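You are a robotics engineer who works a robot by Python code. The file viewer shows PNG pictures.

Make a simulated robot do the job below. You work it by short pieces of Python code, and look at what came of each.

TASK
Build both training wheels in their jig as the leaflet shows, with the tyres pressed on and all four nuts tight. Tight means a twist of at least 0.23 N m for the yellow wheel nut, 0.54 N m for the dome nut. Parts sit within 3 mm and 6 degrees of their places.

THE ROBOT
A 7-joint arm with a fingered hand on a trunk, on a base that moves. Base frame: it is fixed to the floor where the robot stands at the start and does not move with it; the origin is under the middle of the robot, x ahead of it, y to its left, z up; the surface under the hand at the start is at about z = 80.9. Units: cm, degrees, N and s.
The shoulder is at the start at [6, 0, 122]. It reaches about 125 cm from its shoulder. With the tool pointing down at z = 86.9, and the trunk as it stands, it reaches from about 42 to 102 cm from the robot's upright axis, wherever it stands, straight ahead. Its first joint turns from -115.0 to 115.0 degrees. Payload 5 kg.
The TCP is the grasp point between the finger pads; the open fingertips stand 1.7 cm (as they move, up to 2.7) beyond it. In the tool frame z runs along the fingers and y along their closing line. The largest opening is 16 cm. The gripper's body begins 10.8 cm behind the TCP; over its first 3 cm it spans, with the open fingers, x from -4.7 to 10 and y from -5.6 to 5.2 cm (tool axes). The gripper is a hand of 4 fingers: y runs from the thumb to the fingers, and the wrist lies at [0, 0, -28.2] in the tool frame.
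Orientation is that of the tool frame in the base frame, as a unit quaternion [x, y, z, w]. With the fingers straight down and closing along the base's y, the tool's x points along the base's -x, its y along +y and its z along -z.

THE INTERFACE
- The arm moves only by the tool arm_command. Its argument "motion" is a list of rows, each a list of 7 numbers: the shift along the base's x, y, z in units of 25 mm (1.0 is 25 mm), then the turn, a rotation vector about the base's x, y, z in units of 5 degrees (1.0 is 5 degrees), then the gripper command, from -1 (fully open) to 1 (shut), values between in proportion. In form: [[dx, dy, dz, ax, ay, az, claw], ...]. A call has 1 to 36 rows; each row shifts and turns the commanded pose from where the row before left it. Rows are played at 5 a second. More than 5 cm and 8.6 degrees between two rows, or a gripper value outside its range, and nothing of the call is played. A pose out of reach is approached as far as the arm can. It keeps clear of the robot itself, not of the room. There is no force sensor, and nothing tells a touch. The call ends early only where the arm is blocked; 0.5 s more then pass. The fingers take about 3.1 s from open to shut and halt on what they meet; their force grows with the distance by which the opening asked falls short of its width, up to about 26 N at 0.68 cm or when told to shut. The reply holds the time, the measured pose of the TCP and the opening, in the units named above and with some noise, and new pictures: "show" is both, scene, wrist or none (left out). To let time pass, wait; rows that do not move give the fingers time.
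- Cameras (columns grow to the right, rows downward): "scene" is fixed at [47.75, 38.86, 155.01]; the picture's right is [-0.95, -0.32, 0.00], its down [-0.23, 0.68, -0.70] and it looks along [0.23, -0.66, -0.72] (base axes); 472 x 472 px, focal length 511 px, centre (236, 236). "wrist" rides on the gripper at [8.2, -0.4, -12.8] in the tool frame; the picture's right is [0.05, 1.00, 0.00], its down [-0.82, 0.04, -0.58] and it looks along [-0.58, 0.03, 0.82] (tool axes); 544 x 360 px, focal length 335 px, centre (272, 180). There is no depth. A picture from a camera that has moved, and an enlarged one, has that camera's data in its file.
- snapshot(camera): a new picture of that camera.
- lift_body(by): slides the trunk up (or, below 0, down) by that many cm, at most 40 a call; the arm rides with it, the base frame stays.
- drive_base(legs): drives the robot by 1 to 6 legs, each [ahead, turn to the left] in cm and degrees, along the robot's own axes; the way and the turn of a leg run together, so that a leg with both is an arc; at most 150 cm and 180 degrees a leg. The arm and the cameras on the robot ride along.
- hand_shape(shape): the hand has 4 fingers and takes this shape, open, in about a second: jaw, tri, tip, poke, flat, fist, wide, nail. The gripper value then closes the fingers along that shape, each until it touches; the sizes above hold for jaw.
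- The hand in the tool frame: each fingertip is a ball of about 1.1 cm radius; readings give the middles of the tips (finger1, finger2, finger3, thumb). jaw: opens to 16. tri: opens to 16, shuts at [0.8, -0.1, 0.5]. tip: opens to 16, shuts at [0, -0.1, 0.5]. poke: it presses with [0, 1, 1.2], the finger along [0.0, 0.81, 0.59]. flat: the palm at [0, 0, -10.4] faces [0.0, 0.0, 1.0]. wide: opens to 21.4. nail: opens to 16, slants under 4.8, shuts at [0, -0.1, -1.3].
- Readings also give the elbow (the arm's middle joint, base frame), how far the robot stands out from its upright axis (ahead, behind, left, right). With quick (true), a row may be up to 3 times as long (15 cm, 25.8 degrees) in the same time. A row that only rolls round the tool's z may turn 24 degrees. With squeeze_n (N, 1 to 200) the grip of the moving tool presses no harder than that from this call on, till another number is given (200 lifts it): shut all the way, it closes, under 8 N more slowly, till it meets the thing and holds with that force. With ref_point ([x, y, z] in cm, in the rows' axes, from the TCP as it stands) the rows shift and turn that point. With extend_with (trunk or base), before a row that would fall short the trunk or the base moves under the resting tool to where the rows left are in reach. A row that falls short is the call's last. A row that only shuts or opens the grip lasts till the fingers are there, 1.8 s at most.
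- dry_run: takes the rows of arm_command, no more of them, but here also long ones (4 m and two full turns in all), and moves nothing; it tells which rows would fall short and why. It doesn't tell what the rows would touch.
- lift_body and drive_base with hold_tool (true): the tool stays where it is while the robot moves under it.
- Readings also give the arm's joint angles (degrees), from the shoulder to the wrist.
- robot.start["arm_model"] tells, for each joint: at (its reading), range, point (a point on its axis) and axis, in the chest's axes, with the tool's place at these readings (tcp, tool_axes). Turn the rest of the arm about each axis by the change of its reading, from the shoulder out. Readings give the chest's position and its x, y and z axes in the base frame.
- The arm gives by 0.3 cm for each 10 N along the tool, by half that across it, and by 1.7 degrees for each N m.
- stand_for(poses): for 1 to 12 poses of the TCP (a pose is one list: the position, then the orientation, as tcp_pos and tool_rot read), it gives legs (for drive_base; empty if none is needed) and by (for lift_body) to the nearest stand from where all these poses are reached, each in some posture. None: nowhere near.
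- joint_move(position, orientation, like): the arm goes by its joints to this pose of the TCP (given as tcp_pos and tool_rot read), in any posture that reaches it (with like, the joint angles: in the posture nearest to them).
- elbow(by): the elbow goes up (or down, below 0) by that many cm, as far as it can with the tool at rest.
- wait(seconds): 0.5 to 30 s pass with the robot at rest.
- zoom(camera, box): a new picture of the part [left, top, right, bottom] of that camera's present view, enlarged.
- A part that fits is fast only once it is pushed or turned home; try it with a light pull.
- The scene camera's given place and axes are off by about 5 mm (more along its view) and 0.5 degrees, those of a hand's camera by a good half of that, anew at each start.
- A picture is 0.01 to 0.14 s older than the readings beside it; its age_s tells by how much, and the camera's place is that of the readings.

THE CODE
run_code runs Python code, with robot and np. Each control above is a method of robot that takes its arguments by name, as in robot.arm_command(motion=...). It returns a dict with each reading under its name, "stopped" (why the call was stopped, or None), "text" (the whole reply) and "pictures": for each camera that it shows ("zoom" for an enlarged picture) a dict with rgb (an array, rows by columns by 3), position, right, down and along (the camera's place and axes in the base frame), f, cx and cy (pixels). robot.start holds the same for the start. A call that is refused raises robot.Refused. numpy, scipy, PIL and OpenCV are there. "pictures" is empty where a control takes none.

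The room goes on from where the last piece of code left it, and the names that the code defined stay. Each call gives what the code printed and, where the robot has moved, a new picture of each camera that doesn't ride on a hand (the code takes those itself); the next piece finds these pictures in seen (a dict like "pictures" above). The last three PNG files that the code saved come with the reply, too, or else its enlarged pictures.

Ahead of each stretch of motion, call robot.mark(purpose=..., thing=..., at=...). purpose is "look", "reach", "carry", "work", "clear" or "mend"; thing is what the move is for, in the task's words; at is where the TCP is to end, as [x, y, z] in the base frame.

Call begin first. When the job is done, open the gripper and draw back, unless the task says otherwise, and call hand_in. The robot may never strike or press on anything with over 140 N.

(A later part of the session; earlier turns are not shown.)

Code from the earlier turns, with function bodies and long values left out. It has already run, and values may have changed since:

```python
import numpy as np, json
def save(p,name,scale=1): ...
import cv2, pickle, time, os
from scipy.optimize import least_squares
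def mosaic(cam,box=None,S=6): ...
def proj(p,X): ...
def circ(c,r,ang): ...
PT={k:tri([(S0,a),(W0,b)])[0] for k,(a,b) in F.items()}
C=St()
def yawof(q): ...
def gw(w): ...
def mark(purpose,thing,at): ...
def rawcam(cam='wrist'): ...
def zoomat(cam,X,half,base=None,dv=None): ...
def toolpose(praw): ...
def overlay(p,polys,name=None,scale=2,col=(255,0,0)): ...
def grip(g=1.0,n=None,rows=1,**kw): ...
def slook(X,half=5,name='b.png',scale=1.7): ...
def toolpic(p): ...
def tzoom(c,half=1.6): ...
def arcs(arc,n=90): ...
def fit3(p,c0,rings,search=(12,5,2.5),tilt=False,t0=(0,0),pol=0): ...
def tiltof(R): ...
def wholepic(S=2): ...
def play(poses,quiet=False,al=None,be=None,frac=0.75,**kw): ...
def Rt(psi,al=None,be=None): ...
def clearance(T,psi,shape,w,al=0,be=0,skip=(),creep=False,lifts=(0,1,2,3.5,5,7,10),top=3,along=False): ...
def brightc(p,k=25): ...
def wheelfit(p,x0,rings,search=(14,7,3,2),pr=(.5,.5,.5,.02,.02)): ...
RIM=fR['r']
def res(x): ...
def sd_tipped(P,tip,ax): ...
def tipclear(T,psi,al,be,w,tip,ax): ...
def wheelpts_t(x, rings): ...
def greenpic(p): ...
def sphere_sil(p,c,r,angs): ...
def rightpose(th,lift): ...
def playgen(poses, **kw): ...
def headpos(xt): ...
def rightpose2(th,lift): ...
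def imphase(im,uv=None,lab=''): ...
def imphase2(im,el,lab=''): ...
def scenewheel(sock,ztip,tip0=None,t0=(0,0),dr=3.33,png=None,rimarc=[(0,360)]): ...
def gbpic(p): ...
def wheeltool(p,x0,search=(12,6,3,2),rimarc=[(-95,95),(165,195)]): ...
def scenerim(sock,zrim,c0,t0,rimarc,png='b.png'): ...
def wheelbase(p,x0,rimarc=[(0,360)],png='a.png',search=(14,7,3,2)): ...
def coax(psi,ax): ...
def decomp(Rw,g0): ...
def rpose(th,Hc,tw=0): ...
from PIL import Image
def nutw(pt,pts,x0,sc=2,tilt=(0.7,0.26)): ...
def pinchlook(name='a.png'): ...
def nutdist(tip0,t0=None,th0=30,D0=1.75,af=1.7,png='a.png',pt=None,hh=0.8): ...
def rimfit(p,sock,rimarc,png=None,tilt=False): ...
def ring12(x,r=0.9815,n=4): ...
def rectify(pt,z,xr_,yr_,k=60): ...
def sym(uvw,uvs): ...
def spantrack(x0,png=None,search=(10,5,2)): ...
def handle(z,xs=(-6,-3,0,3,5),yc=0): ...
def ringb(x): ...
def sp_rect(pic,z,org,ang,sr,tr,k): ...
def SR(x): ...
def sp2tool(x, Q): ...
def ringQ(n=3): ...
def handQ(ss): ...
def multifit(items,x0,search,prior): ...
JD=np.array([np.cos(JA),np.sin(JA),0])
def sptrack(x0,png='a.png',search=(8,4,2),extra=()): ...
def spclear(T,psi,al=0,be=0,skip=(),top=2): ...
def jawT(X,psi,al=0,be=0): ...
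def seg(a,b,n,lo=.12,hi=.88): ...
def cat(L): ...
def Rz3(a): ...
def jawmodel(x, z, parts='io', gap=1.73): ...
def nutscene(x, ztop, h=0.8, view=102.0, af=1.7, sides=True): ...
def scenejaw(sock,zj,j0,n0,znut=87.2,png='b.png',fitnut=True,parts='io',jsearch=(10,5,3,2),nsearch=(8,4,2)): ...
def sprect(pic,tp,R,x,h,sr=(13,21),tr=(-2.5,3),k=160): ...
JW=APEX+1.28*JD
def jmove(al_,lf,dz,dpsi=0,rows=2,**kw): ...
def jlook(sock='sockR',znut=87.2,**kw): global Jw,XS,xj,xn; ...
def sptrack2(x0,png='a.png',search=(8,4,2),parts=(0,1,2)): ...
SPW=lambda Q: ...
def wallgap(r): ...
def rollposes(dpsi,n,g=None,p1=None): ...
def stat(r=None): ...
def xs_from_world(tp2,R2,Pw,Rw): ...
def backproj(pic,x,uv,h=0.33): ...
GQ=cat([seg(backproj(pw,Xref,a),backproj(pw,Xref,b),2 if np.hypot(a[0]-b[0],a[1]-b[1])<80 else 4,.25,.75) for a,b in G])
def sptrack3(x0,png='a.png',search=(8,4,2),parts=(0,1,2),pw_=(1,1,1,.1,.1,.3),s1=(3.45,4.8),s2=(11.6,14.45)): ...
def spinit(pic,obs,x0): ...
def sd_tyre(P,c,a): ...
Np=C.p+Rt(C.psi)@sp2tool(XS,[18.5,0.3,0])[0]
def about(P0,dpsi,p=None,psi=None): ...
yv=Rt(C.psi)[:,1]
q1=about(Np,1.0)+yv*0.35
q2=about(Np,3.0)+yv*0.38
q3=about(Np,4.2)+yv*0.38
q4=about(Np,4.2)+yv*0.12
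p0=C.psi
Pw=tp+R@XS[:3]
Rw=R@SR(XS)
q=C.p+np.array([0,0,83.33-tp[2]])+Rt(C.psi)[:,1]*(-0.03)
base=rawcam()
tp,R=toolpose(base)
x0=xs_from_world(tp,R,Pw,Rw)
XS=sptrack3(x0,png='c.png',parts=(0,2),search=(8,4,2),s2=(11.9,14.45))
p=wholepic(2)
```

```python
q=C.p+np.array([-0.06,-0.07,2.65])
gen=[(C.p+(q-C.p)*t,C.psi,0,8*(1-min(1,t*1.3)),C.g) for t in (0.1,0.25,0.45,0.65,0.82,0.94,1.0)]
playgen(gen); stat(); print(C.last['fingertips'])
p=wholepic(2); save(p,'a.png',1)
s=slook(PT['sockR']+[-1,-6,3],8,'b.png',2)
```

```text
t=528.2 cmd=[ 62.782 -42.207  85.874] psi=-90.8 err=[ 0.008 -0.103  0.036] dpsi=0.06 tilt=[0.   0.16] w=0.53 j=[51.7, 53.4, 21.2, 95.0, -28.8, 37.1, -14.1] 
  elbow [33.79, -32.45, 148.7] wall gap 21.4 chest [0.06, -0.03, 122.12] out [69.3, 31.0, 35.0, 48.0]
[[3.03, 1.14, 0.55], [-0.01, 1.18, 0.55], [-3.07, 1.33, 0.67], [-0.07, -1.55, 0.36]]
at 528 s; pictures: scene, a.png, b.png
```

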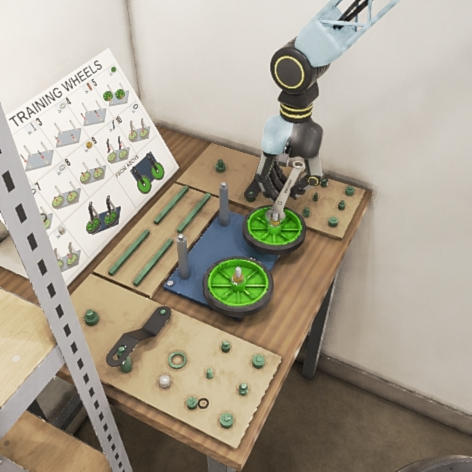

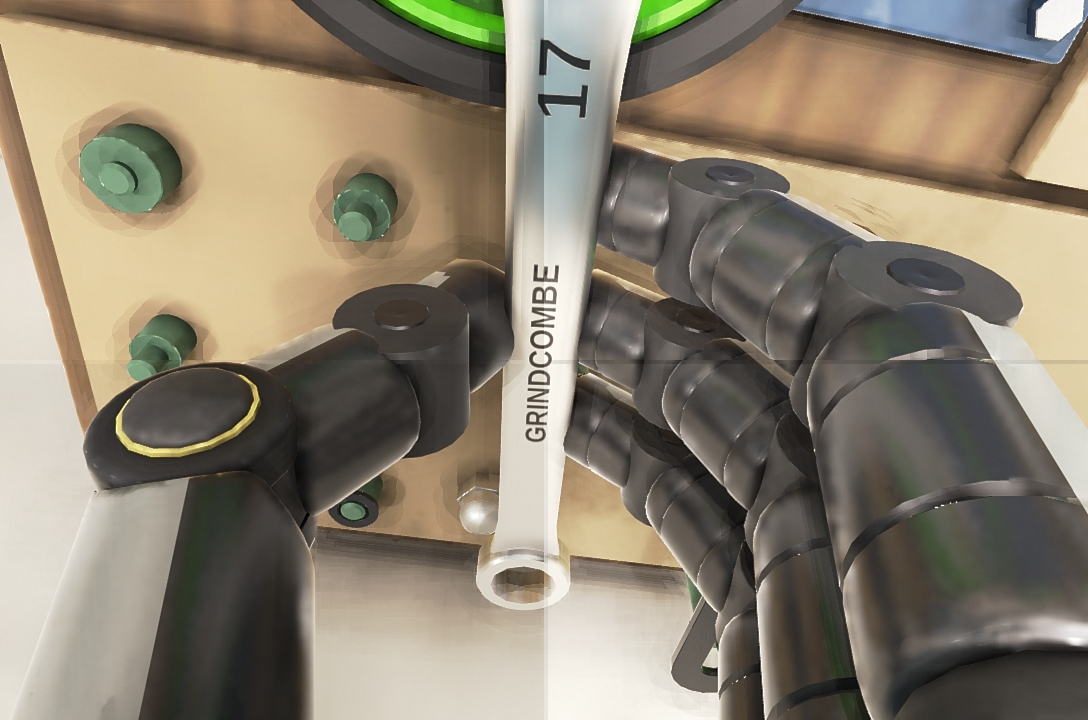

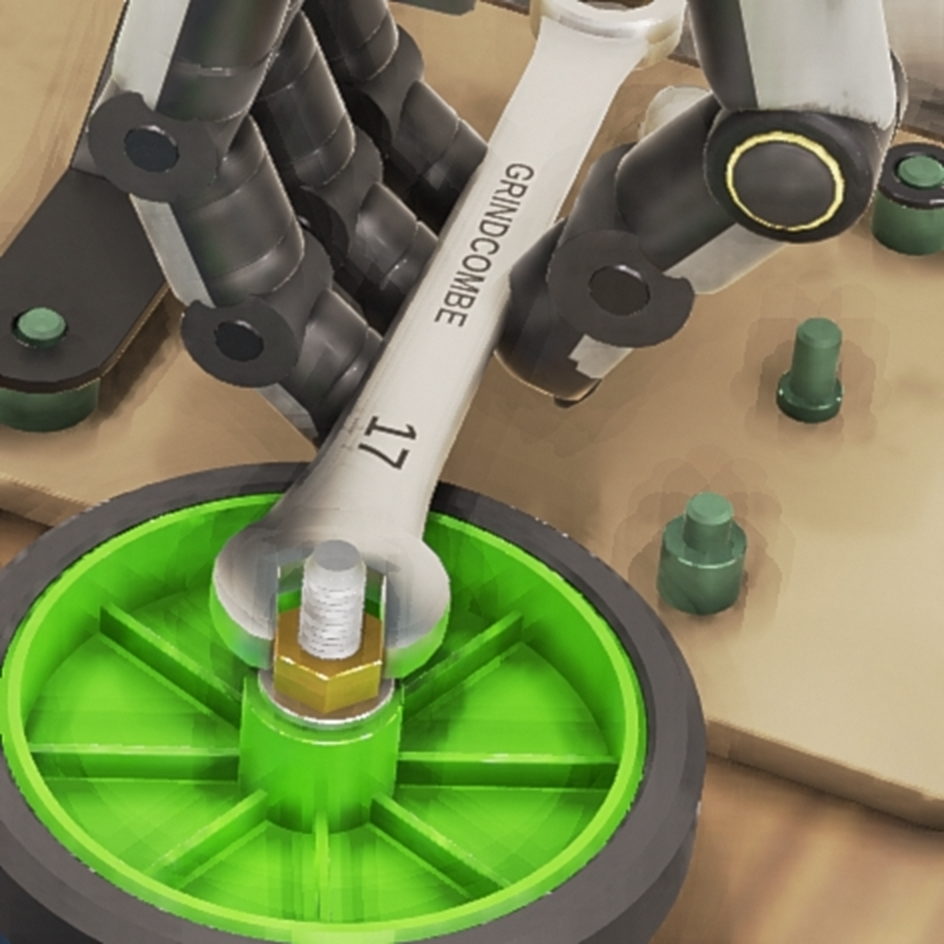

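```python
x0=spinit(p,[((0,0,.55),(523,586)),((0,1.42,.5),(476,580)),((0,-1.42,.5),(571,583)),((13.79,-.38,.33),(586,119)),((14.99,.42,.33),(541,40)),((10.85,.27,.33),(535,263)),((10.85,-.25,.33),(559,264))],[1.3,0,0,0,3,0])
XS=sptrack3(x0,png='a.png',parts=(0,2),search=(8,4,2),s2=(11.9,14.45),pw_=(1,1,1,.1,.1,.03))
for s_ in (4.9,7.9,10.9): print(s_,sp2tool(XS,[s_,0,0])[0].round(2))
base=rawcam(); tp,R=toolpose(base); Jw=tp+R@sp2tool(XS,JW+[0,0,.33])[0]; print('Jw',Jw)
xj,xn=scenejaw('sockR',Jw[2]-0.1,np.r_[Jw[:2]+[0.05,0],104.5],np.r_[62.7,-31.4,14],nsearch=(8,4,2))
pB=tzoom([0,0,-0.3],2.2); save(pB,'c.png',1.6)
```

```text
[ 0.33  0.08 -0.23  0.98  3.28  0.35] 2.9
spanner [ 0.349  0.09  -0.356  0.958  3.532 -0.642] rms 0.18 jaw [ 9.92  -0.138 -0.942]
4.9 [-3.99  0.02 -0.09]
7.9 [-1.    0.07 -0.27]
10.9 [ 2.    0.12 -0.46]
Jw [ 62.741 -32.159  87.302]
jaw [ 62.928 -32.14  102.68 ] 0.72 nut [ 62.674 -31.166  11.448] 0.7 | nut in jaw frame (along, left) [1.007 0.034] angle -1.2
at 528 s; pictures: a.png, b.png, c.png
```

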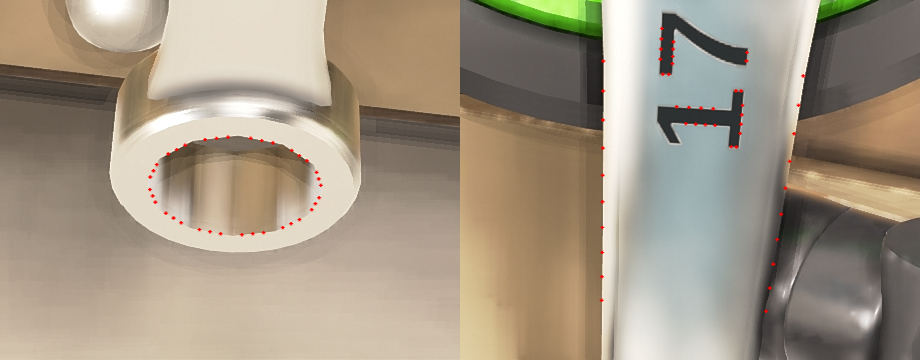

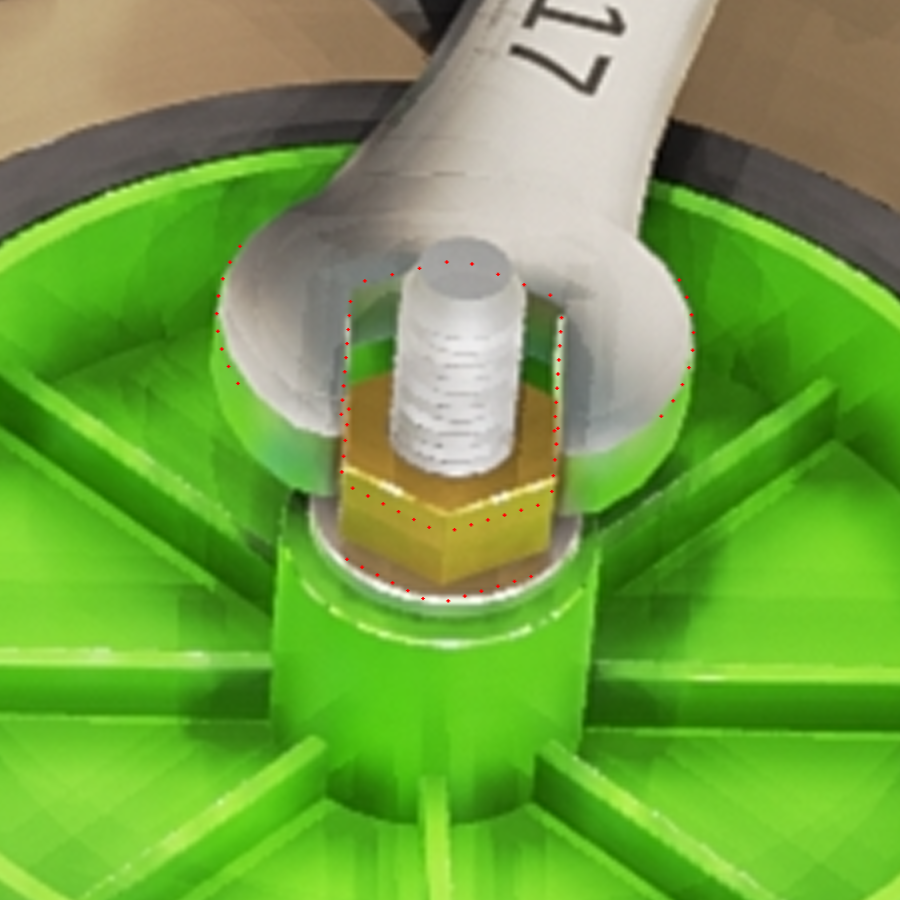

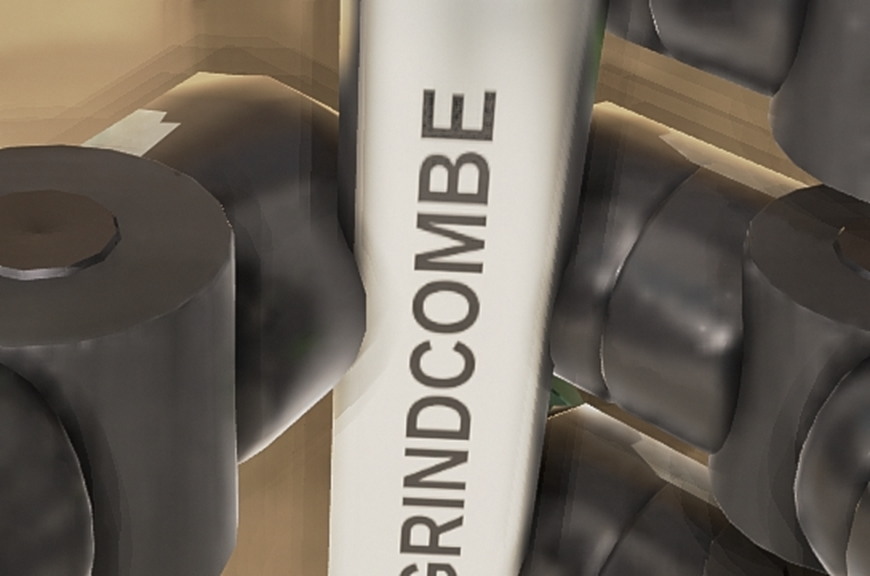

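```python
def jmove2(al_,lf,dz,dpsi=0,be=None,ts=(0.3,0.7,1.0),g=None,**kw):
    a=np.radians(C.psi+180+15.3-XS[3]); d=al_*np.array([np.cos(a),np.sin(a),0])+lf*np.array([-np.sin(a),np.cos(a),0])+[0,0,dz]
    off=sp2tool(XS,JW)[0]; X0=C.p+Rt(C.psi)@off; be=C.be if be is None else be; gen=[]
    for t in ts:
        psi=C.psi+dpsi*t; b=C.be+(be-C.be)*t; gen.append((X0+d*t-Rt(psi,C.al,b)@off,psi,C.al,b,C.g if g is None else g))
    return playgen(gen,**kw)
def jlook2(sock='sockR',znut=87.2,png='b.png',dj=(0,0,0),dn=(0,0,0),**kw):
    global XS,xj,xn,Jw
    XS=sptrack3(XS,png='a.png',parts=(0,2),search=(10,5,2),s2=(11.9,14.45),pw_=(1,1,1,.1,.1,.05))
    base=rawcam(); tp,R=toolpose(base); Jw=tp+R@sp2tool(XS,JW+[0,0,.33])[0]; d=R@SR(XS)@np.array([JD[0],-JD[1],0]); ang=np.degrees(np.arctan2(d[1],d[0]))
    print('Jw',Jw,'axis',round(ang,2),'pitch',round(np.degrees(np.arcsin((R@SR(XS))[2,0])),1), C.last['fingertips'])
    xj,xn=scenejaw(sock,Jw[2]-0.1,np.r_[Jw[:2]+[0.15,0.03],ang]+dj,np.r_[xn[:2],ang-90]+dn,znut=znut,nsearch=(4,2),jsearch=(6,3,2),png=png,**kw)
mark('reach','right yellow nut',C.p+[0,0.45,0.4])
jmove2(0.45,0.0,-0.12,be=-3.5,ts=(0.25,0.6,0.85,1.0)); xn[:2]=[62.72,-31.4]
jlook2()
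```

```text
t=529.5 cmd=[ 62.676 -41.808  86.361] psi=-90.8 err=[-0.046 -0.072  0.119] dpsi=-0.10 tilt=[-3.65 -0.21] w=0.43 j=[49.0, 51.4, 18.8, 97.8, -32.3, 34.2, -9.1] 
spanner [ 0.331  0.123 -0.423  0.57   3.749  0.36 ] rms 0.23 jaw [ 9.898 -0.17  -1.053]
Jw [ 62.467 -31.774  87.207] axis 103.8 pitch 0.1 [[3.03, 1.14, 0.55], [-0.01, 1.18, 0.55], [-3.06, 1.32, 0.69], [-0.07, -1.55, 0.36]]
jaw [ 62.85  -31.886 103.921] 0.47 nut [ 62.723 -31.417  13.848] 0.23 | nut in jaw frame (along, left) [0.485 0.01 ] angle -0.1
at 529 s; pictures: scene, a.png, b.png
```

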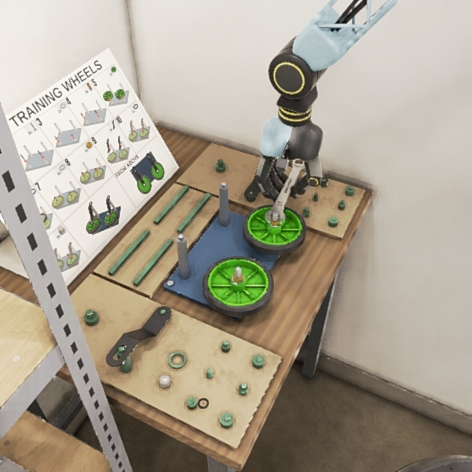

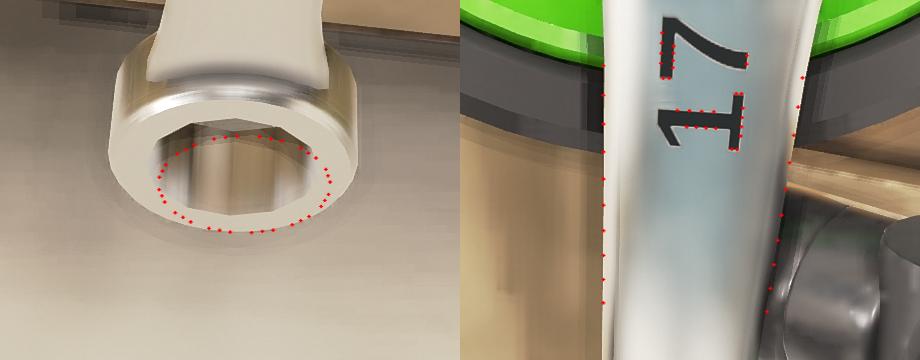

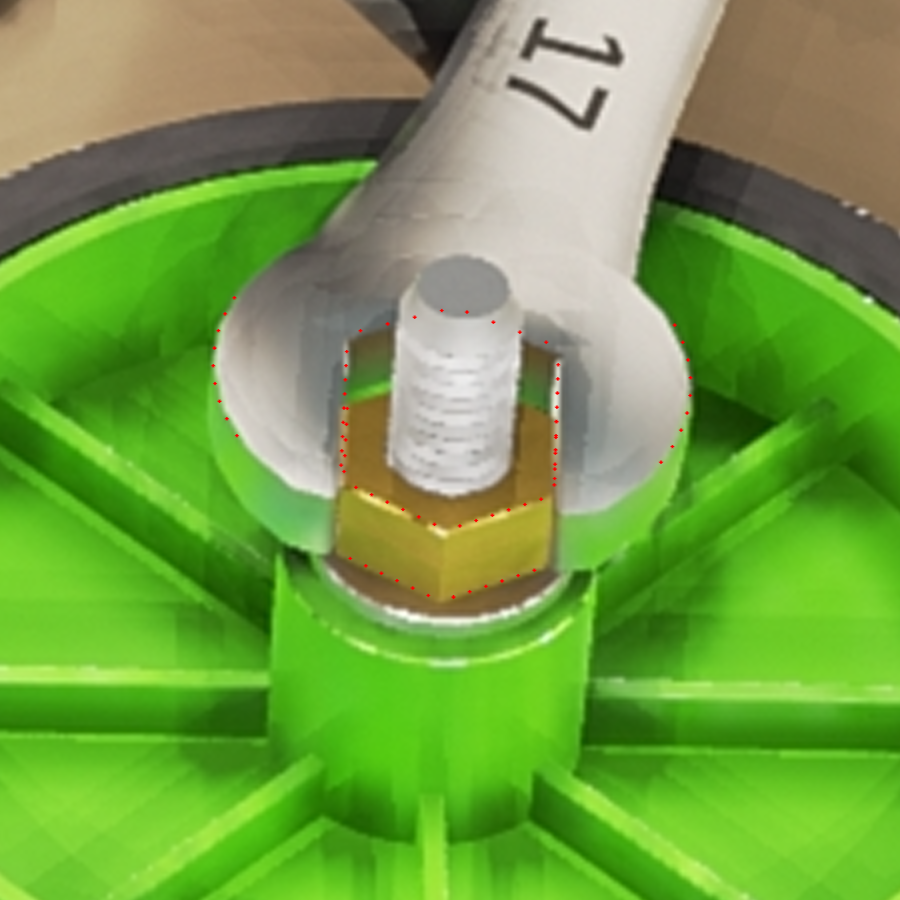

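```python
XS=sptrack3(XS+[0,-0.05,0.15,0.3,1.8,0],png='a.png',parts=(0,2),search=(6,3,2),s2=(11.9,14.45),pw_=(1,1,1,.1,.1,.05))
base=rawcam(); tp,R=toolpose(base); Jw=tp+R@sp2tool(XS,JW+[0,0,.33])[0]; print(Jw,tp-C.p)
pw2=wholepic(2); fR=rimfit(pw2,'sockR',[(135,170),(190,225)])
def nut_tool(sock,z=86.8):
    base=rawcam(); tp,R=toolpose(base); return R.T@(np.r_[PT[sock][:2],z]-tp)
nt=nut_tool('sockR'); print(nt); NA=C.p+Rt(C.psi)@nt; print(NA)
for d in range(0,-131,-15):
    T=about(NA,d); T[2]=C.p[2]
    print(d,T.round(1),clearance(T,C.psi+d,'jaw',0.4,C.al,C.be,skip=('yL','yR','wheelR','socks'),lifts=(0,),top=2),spclear(T,C.psi+d,C.al,C.be,skip=('yL','yR','wheelR','socks'),top=1))
```

```text
spanner [ 0.348  0.115 -0.247  0.669  5.627  0.164] rms 0.29 jaw [ 9.891 -0.162 -1.188]
[ 62.473 -31.784  87.343] [-0.2    0.088  0.094]
sockR rim [10.526 -0.258  0.074] pred [10.46   0.034  0.182] rms 0.05 []
[10.384  0.037 -1.006]
[ 62.856 -31.383  86.731]
0 [ 62.7 -41.8  86.4] [(2.57, 'pgR1', 'thumb'), (3.67, 'ringR', 'outer')] [(2.94, 'dR', 'sp0')]
-15 [ 60.  -41.4  86.4] [(1.81, 'pgR1', 'thumb'), (3.23, 'slpR', 'outer')] [(2.92, 'slpR', 'sp1')]
-30 [ 57.5 -40.3  86.4] [(1.78, 'pgR1', 'mid'), (2.95, 'slpR', 'outer')] [(3.12, 'pgR1', 'sp5')]
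-45 [ 55.4 -38.6  86.4] [(2.34, 'pgR1', 'mid'), (2.73, 'pgR3', 'outer')] [(3.61, 'pgR3', 'sp3')]
-60 [ 53.7 -36.4  86.4] [(2.61, 'pgR3', 'outer'), (4.09, 'pgR1', 'outer')] [(3.75, 'pgR3', 'sp3')]
-75 [ 52.7 -33.9  86.4] [(4.38, 'pgR3', 'outer'), (4.67, 'plate', 'outer')] [(5.01, 'plate', 'sp10')]
-90 [ 52.4 -31.2  86.4] [(5.24, 'plate', 'outer'), (6.32, 'pgR3', 'mid')] [(5.05, 'plate', 'sp10')]
-105 [ 52.8 -28.5  86.4] [(5.48, 'plate', 'outer'), (7.17, 'wheelL', 'thumb')] [(5.05, 'plate', 'sp10')]
-120 [ 53.9 -26.   86.4] [(4.7, 'wheelL', 'thumb'), (5.33, 'plate', 'outer')] [(5.02, 'plate', 'sp10')]
at 529 s; pictures: a.png
```

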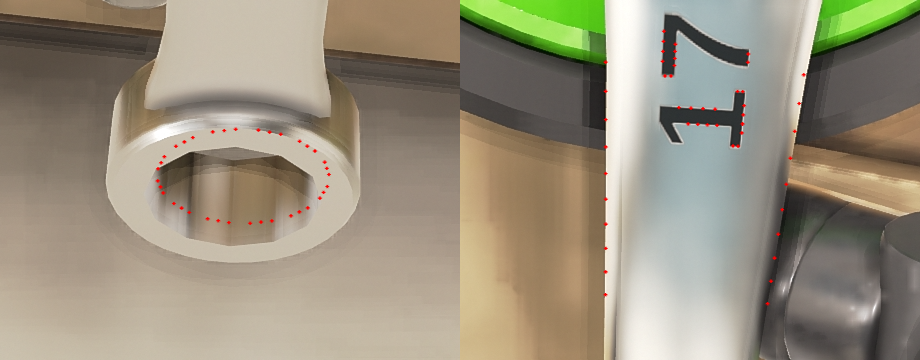

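```python
def coarse(p_,A,B,rng=34,step=2):
    a=proj(p_,A); t=proj(p_,B)-a; t/=np.linalg.norm(t,axis=1)[:,None]; n=np.stack([t[:,1],-t[:,0]],1)
    L=cv2.GaussianBlur(np.log(p_['rgb'].astype(np.float32)+12),(0,0),1.2); gx=cv2.Sobel(L,cv2.CV_32F,1,0); gy=cv2.Sobel(L,cv2.CV_32F,0,1)
    best=(-1,None); H_,W_=L.shape[:2]
    for du in range(-rng,rng+1,step):
        for dv in range(-rng,rng+1,step):
            u=np.round(a[:,0]+du-.5).astype(int); v=np.round(a[:,1]+dv-.5).astype(int); ok=(u>=0)&(u<W_)&(v>=0)&(v<H_); u=np.clip(u,0,W_-1); v=np.clip(v,0,H_-1)
            g=np.linalg.norm(gx[v,u]*n[:,:1]+gy[v,u]*n[:,1:],axis=1); sc=(np.sqrt(g)*ok).mean()
            if sc>best[0]: best=(sc,np.array([du,dv]))
    return best[1]
def outQ(): 
    an=np.radians(np.arange(0,360,12)); c=lambda a:np.c_[1.34*np.cos(a),1.34*np.sin(a),0*a+.55]; return c(an),c(an+.01)
def sptrack4(x0,png='a.png',s2=(11.9,14.45),rng=34,quiet=False):
    x0=np.array(x0,float); RQ=ringQ(); HQ=cat([handQ(np.linspace(*s2,10)),GQ])
    p1=tzoom(sp2tool(x0,(0,0,.55))[0],2.0); p2=tzoom(sp2tool(x0,(13.4,0,0))[0],1.9)
    Q=cat([RQ,outQ()]); d1=coarse(p1,sp2tool(x0,Q[0]),sp2tool(x0,Q[1]),rng); d2=coarse(p2,sp2tool(x0,GQ[0]),sp2tool(x0,GQ[1]),rng+14)
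    t1=proj(p1,sp2tool(x0,(0,0,.55)))[0]+d1; t2=proj(p2,sp2tool(x0,(14.3,0,.33)))[0]+d2
    o=least_squares(lambda x:np.r_[proj(p1,sp2tool(x,(0,0,.55)))[0]-t1,proj(p2,sp2tool(x,(14.3,0,.33)))[0]-t2,(x-x0)*[1,1,3,.1,.1,3]],x0); x1=o.x
    items=[(p1,lambda x:(sp2tool(x,RQ[0]),sp2tool(x,RQ[1]))),(p2,lambda x:(sp2tool(x,HQ[0]),sp2tool(x,HQ[1])))]
    x,rms=multifit(items,x1,(5,3,2),lambda x:(x-x1)*np.array([1,1,1,.1,.1,.05]))
    if not quiet: print('spanner',x.round(3),'rms',round(rms,2),'jaw',sp2tool(x,JW)[0].round(3))
    if png: Image.fromarray(np.hstack([overlay(p_,[m(x)[0]],None,1)[:,40:500] for p_,m in items])).save(png)
    return x
XS=sptrack4(XS)
```

```text
spanner [ 0.344  0.083 -0.353  1.069  4.62  -1.031] rms 0.16 jaw [ 9.903 -0.126 -1.118]
at 529 s; pictures: a.png
```

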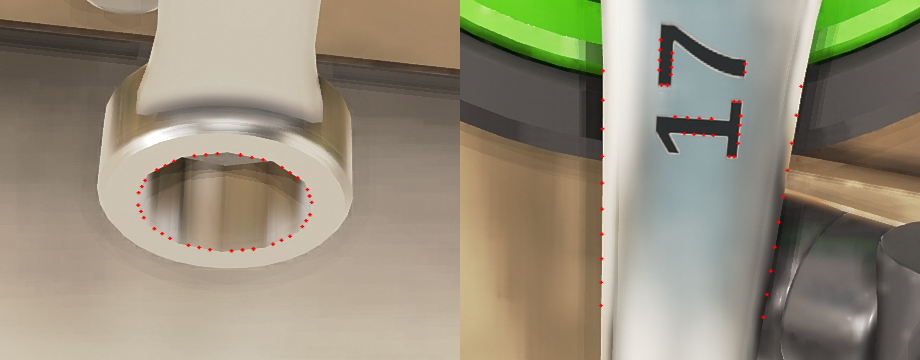

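```python
NA=C.p+Rt(C.psi)@np.array([10.54,-0.26,-1.1]); print(NA)
TLOG=[]
def swing(d,inward=0.0,dz=0.0,ts=(0.55,1.0),**kw):
    v=NA-C.p; v[2]=0; v/=np.linalg.norm(v); gen=[]
    for t in ts:
        T=about(NA,d*t,C.p+v*inward*t); T[2]=C.p[2]+dz*t; gen.append((T,C.psi+d*t,C.al,C.be,C.g))
    return playgen(gen,**kw)
def tcheck(sock,png='a.png',rim=True):
    global XS
    XS=sptrack4(XS,png=png); r=C.last; ft=np.array(r['fingertips']); out=dict(psi=C.psi,XS=XS.copy(),ft=ft,err=np.array(r['tcp_pos'])-C.p,dpsi=((yawof(r['tool_rot'])[0]-C.psi+180)%360)-180,j=r['joint angles'])
    if rim:
        pw2=toolpic(mosaic('wrist',[60,0,484,100],3)); base=rawcam(); tp,R=toolpose(base); t0=tiltof(R)
        c0=Rt(C.psi).T@(np.r_[NA[:2],NA[2]-1.17]-C.p)-[0.09,0,0]
        f=fit3(gbpic(pw2),c0,[(RIM,0,[(137,166),(194,223)])],search=(24,10,4,2),t0=t0); out['rim']=f['c']; print('  rim',f['c'],'nominal',c0,round(f['rms'],2))
    print('  tips y',ft[:,1],'z',ft[:,2],'gap',wallgap(r)); TLOG.append(out); return out
mark('work','right yellow nut',about(NA,-60))
y0=XS[3]
swing(-7,inward=0.12); o=tcheck('sockR')
s=slook(PT['sockR']+[0,0,4],2,'b.png',2)
```

```text
[ 62.562 -31.218  86.816]
t=530.3 cmd=[ 61.398 -41.624  86.361] psi=-97.8 err=[0.072 0.034 0.099] dpsi=-0.16 tilt=[-3.71  0.42] w=0.34 j=[48.1, 50.3, 16.8, 99.5, -30.2, 33.1, -3.7] 
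spanner [ 0.287  0.091 -0.335  1.013  4.676 -0.485] rms 0.14 jaw [ 9.845 -0.128 -1.114]
  rim [10.404 -0.246  0.106] nominal [10.402 -0.257  0.075] 0.02
  tips y [ 1.14  1.18  1.32 -1.55] z [0.55 0.55 0.69 0.36] gap 24.0
at 530 s; pictures: scene, a.png, b.png
```

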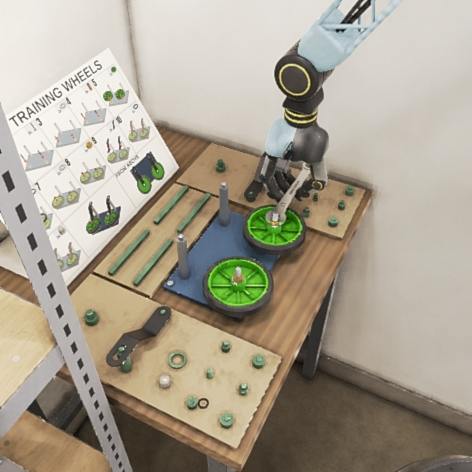

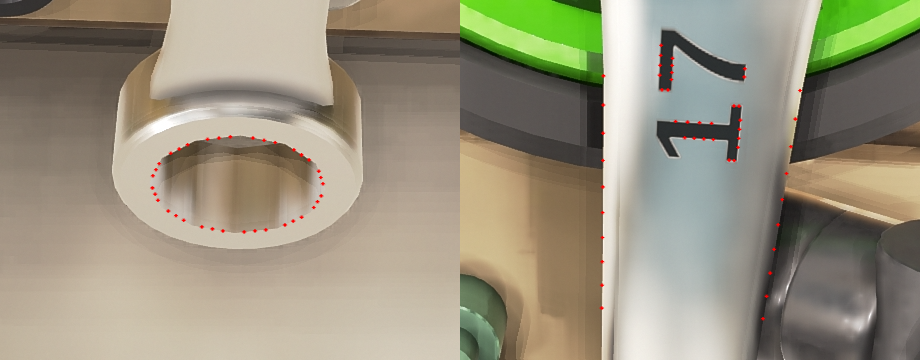

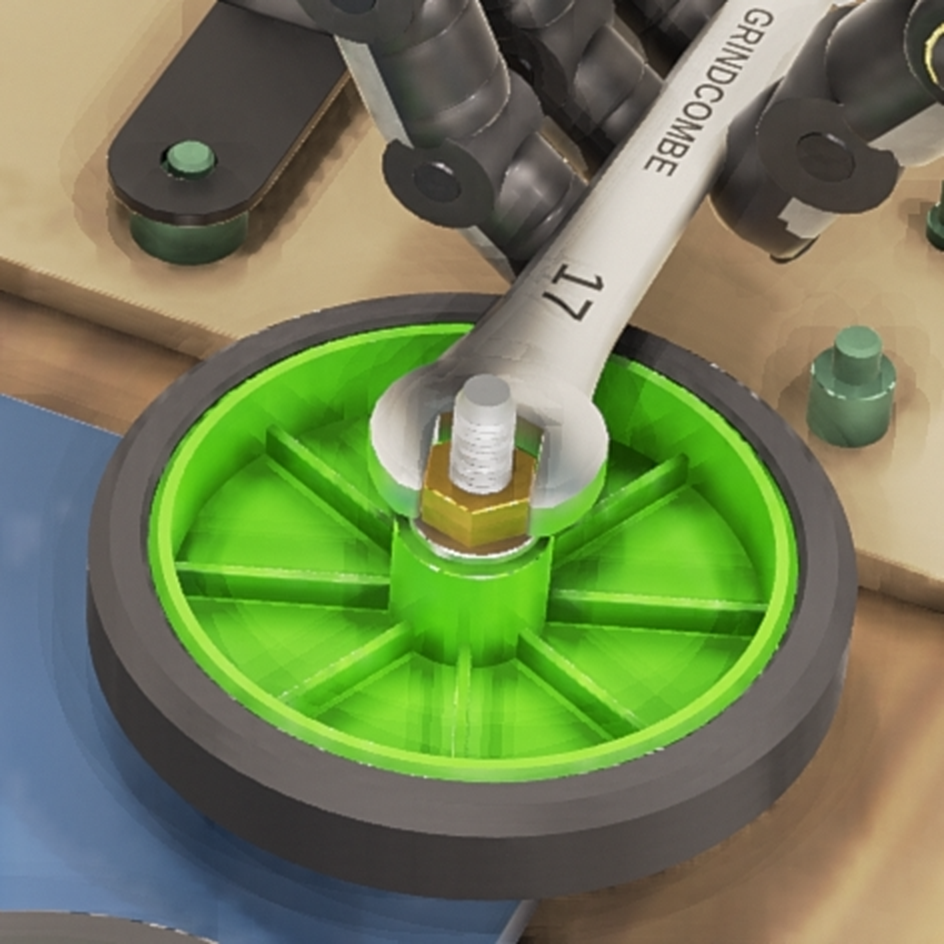

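```python
def runswing(sock,nmax,step=-8,lagmax=1.2):
    ref=XS.copy()
    for k in range(nmax):
        swing(step); o=tcheck(sock); c0=Rt(C.psi).T@(np.r_[NA[:2],NA[2]-1.17]-C.p)-[0.09,0,0]
        out=(o['rim'][0]-sp2tool(XS,JW)[0][0])
        print('  lag',round(XS[3]-ref[3],2),'dy',round(XS[1]-ref[1],2),'nut out',round(out,2))
        if abs(XS[3]-ref[3])>lagmax or abs(XS[1]-ref[1])>0.12 or out>0.78 or np.abs(o['rim']-c0)[:2].max()>0.35 or abs(XS[4]-ref[4])>2: print('  check'); break
runswing('sockR',5)
s=slook(PT['sockR']+[0,0,4],2,'b.png',2)
```

```text
t=531.3 cmd=[ 59.961 -41.36   86.361] psi=-105.8 err=[ 0.079 -0.05   0.189] dpsi=-0.15 tilt=[-3.62  1.  ] w=0.41 j=[46.9, 49.3, 14.5, 101.1, -27.9, 32.3, 2.4] 
spanner [ 0.281  0.102 -0.374  0.398  4.197 -0.261] rms 0.19 jaw [ 9.843 -0.219 -1.074]
  rim [10.405 -0.347  0.18 ] nominal [10.402 -0.257  0.075] 0.03
  tips y [ 1.14  1.18  1.3  -1.55] z [0.55 0.55 0.61 0.36] gap 25.0
  lag -0.62 dy 0.01 nut out 0.56
t=532.1 cmd=[ 58.574 -40.9    86.361] psi=-113.8 err=[-0.034  0.05   0.139] dpsi=0.19 tilt=[-3.48  1.56] w=0.36 j=[45.8, 48.3, 12.3, 102.9, -25.5, 31.2, 8.1] 
spanner [ 0.268  0.1   -0.372  0.995  4.596 -0.591] rms 0.19 jaw [ 9.828 -0.122 -1.136]
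  rim [10.403 -0.242  0.114] nominal [10.402 -0.257  0.075] 0.02
  tips y [ 1.14  1.18  1.3  -1.55] z [0.55 0.55 0.61 0.36] gap 25.9
  lag -0.02 dy 0.01 nut out 0.58
t=532.9 cmd=[ 57.266 -40.251  86.361] psi=-121.8 err=[-0.006 -0.199  0.019] dpsi=-0.05 tilt=[-3.27  2.11] w=0.43 j=[44.4, 47.3, 10.0, 104.9, -22.8, 29.9, 14.4] 
spanner [ 0.251  0.044 -0.228  0.608  6.343 -3.559] rms 0.11 jaw [ 9.784 -0.242 -1.263]
  rim [10.377 -0.249  0.107] nominal [10.402 -0.257  0.075] 0.0
  tips y [ 1.31  1.36  1.55 -1.8 ] z [0.67 0.67 0.73 0.48] gap 26.8
  lag -0.4 dy -0.05 nut out 0.59
t=533.9 cmd=[ 56.06  -39.426  86.361] psi=-129.8 err=[ 0.05  -0.064  0.059] dpsi=0.15 tilt=[-2.87  2.07] w=0.33 j=[43.2, 46.2, 8.2, 107.1, -20.1, 28.4, 20.0] 
spanner [ 0.19   0.143 -0.001 -0.674  5.654 -3.442] rms 0.41 jaw [ 9.726 -0.356 -0.922]
  rim [10.364 -0.227  0.144] nominal [10.402 -0.257  0.075] 0.02
  tips y [ 1.41  1.35  1.3  -1.7 ] z [0.75 0.78 0.6  0.48] gap 27.8
  lag -1.69 dy 0.05 nut out 0.64
  check
at 534 s; pictures: scene, a.png, b.png
```

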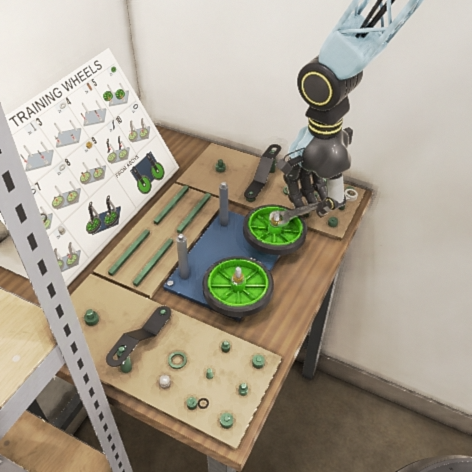

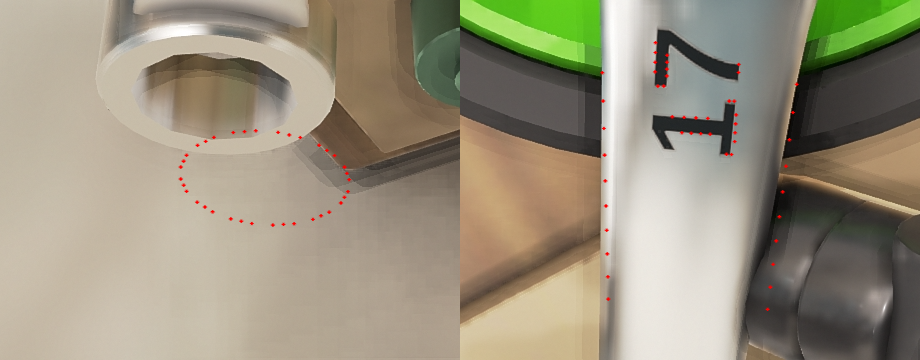

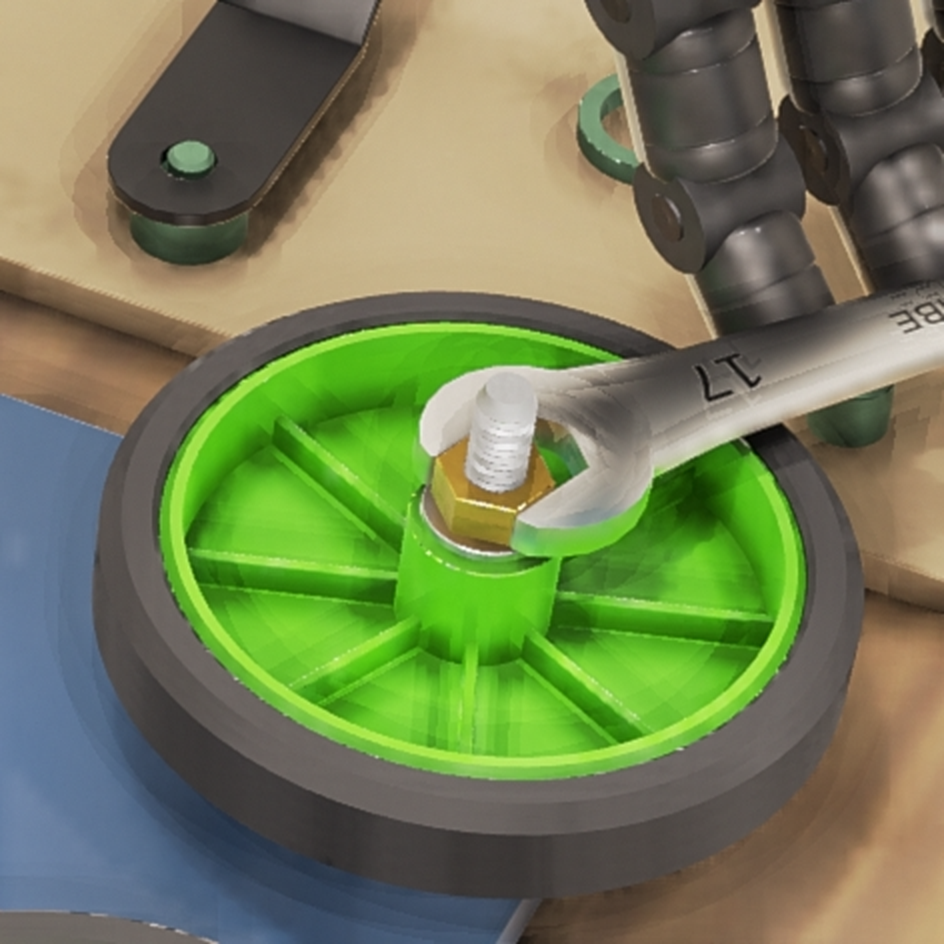

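```python
p=wholepic(2); save(p,'a.png',1)
s=slook(C.p+[1,0,0],8,'b.png',2)
pB=tzoom([0,0,0.3],2.6); save(pB,'c.png',1.6)
```

```text
at 534 s; pictures: a.png, b.png, c.png
```

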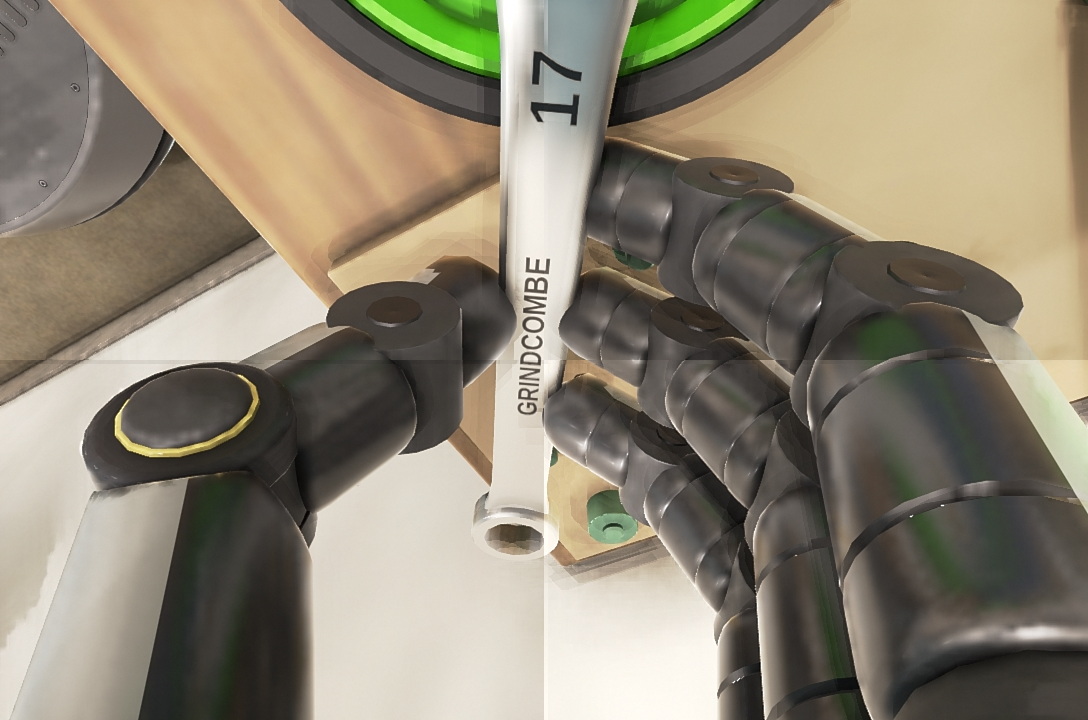

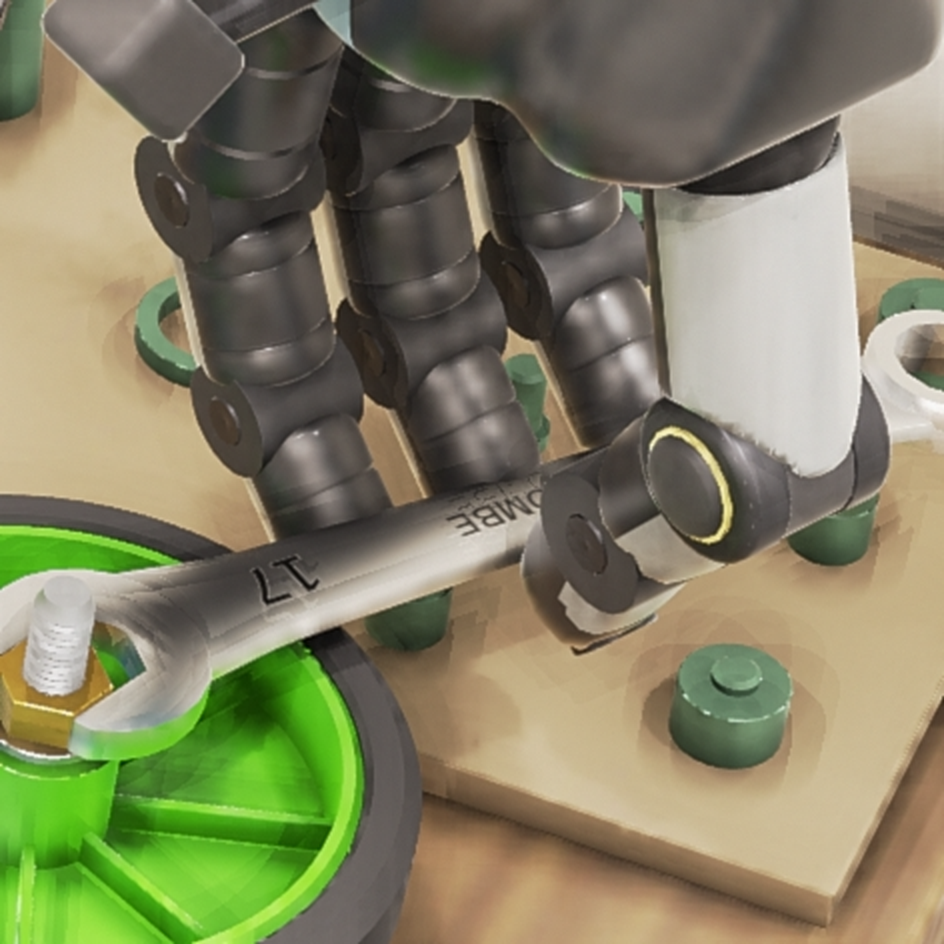

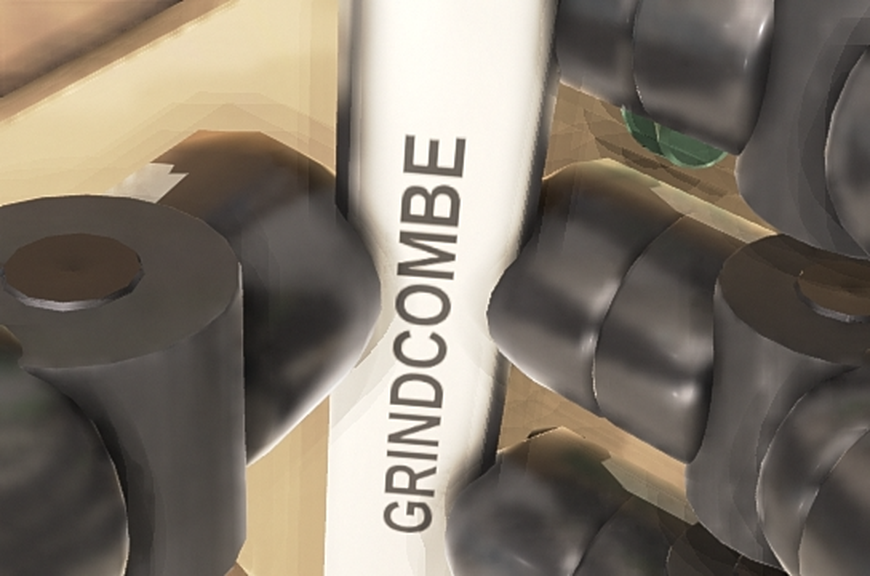

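```python
x0=spinit(p,[((0,0,.55),(515,537)),((0,1.42,.5),(471,531)),((0,-1.42,.5),(559,537)),((13.79,-.38,.33),(577,126)),((14.99,.42,.33),(535,52)),((10.85,.27,.33),(527,257)),((10.85,-.25,.33),(549,258))],[0,0,0,0,8,0])
XS=sptrack4(x0,rng=16)
for s_ in (6.2,9.2,12.2): print(s_,sp2tool(XS,[s_,0,0])[0].round(2))
base=rawcam(); tp,R=toolpose(base); Jw=tp+R@sp2tool(XS,JW+[0,0,.33])[0]; d=R@SR(XS)@np.array([JD[0],-JD[1],0]); print(Jw,np.degrees(np.arctan2(d[1],d[0])),'pitch',np.degrees(np.arcsin((R@SR(XS))[2,0])))
sw=zoomat('scene',PT['sockR']+[0,0,3],7)
x,ax=wheelbase(sw,np.r_[62.4,-31.5,89.0,1,-2.0],png=None,search=(10,5,2),rimarc=[(-20,200)])
s=zoomat('scene',PT['sockR']+[0,0,4],2); im=cv2.resize(s['rgb'],None,fx=4,fy=4,interpolation=cv2.INTER_CUBIC)[494:1394,494:1394]; Image.fromarray(im).save('b.png')
for o in TLOG: print(round(o['psi'],1),o['err'].round(2),round(o['dpsi'],2),o['ft'][:,1],o['XS'].round(2))
```

```text
[ 0.24 -0.1   0.51  1.78  9.96 -0.84] 3.6
spanner [ 0.238 -0.082  0.41   1.745  9.644 -2.442] rms 0.09 jaw [ 9.697 -0.182 -1.179]
6.2 [-2.77 -0.17  0.92]
9.2 [ 0.19 -0.08  0.42]
12.2 [ 3.14  0.01 -0.08]
[ 62.057 -31.616  87.415] 63.8961742160604 pitch 6.111447141874818
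tip [ 62.028 -29.792  90.738] axis [-0.017  0.013  1.   ] tilt 1.2 dir 144.0 head rel. floor [ -2.803 -14.441   1.72 ] rms 0.24
-97.8 [0.07 0.03 0.1 ] -0.16 [ 1.14  1.18  1.32 -1.55] [ 0.29  0.09 -0.34  1.01  4.68 -0.48]
-105.8 [ 0.08 -0.05  0.19] -0.15 [ 1.14  1.18  1.3  -1.55] [ 0.28  0.1  -0.37  0.4   4.2  -0.26]
-113.8 [-0.03  0.05  0.14] 0.19 [ 1.14  1.18  1.3  -1.55] [ 0.27  0.1  -0.37  0.99  4.6  -0.59]
-121.8 [-0.01 -0.2   0.02] -0.05 [ 1.31  1.36  1.55 -1.8 ] [ 0.25  0.04 -0.23  0.61  6.34 -3.56]
-129.8 [ 0.05 -0.06  0.06] 0.15 [ 1.41  1.35  1.3  -1.7 ] [ 0.19  0.14 -0.   -0.67  5.65 -3.44]
at 534 s; pictures: a.png, b.png
```

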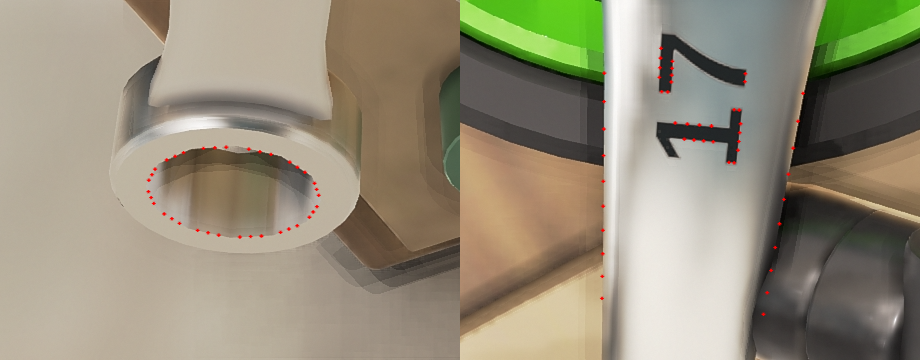

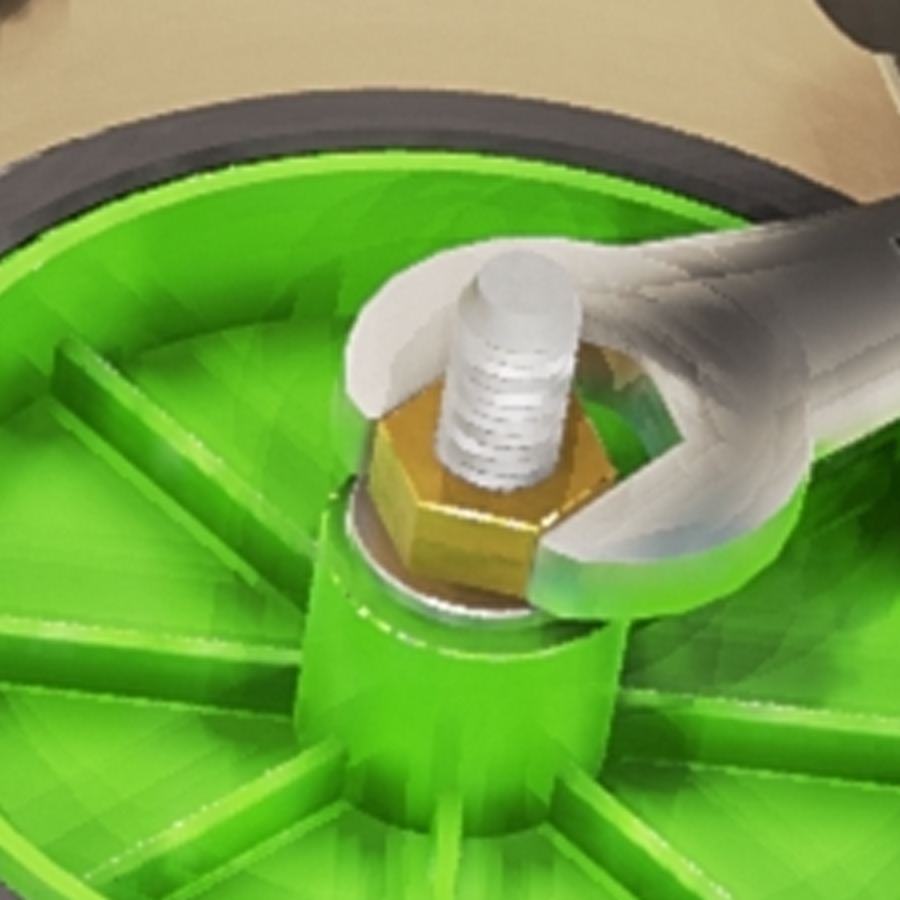

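```python
pg2=np.array([50.727,-51.146,82.1]); c0=R.T@(pg2-tp); pk=tzoom(c0,2.2)
q_=proj(pk,c0)[0]; print(q_)
im=overlay(pk,[np.array([tp*0+R.T@(pg2+np.array([np.cos(a),np.sin(a),0])*r_+[0,0,dz]-tp) for a in np.linspace(0,6.28,30) for r_,dz in ((1.0,0),)])],None,1)
c1=R.T@(PT['yR']-tp); pk1=tzoom(c1,2.2); im1=overlay(pk1,[np.array([R.T@(PT['yR']+np.array([np.cos(a),np.sin(a),0])*r_+[0,0,dz]-tp) for a in np.linspace(0,6.28,30) for r_,dz in ((.42,0),(.8,-.7))])],None,1)
Image.fromarray(np.hstack([im,im1])).save('a.png')
for s_ in (0,6.2,9.2,12.2): print(s_,(tp+R@sp2tool(XS,[s_,0,0])[0]).round(2))
print(tp-C.p)
s=zoomat('scene',PT['yR'],2); overlay(s,[circ(PT['yR'],.42,arcs([(0,360)])),circ(PT['yR']-[0,0,.7],.8,arcs([(0,360)])),circ(np.array([52.348,-40.442,82.1]),1.0,arcs([(0,360)]))],'b.png',2)
```

```text
[273.529 185.416]
0 [ 49.98 -45.89  85.1 ]
6.2 [ 54.06 -41.27  85.76]
9.2 [ 56.04 -39.04  86.08]
12.2 [ 58.01 -36.8   86.4 ]
[-0.061  0.21   0.148]
at 534 s; pictures: a.png, b.png
```

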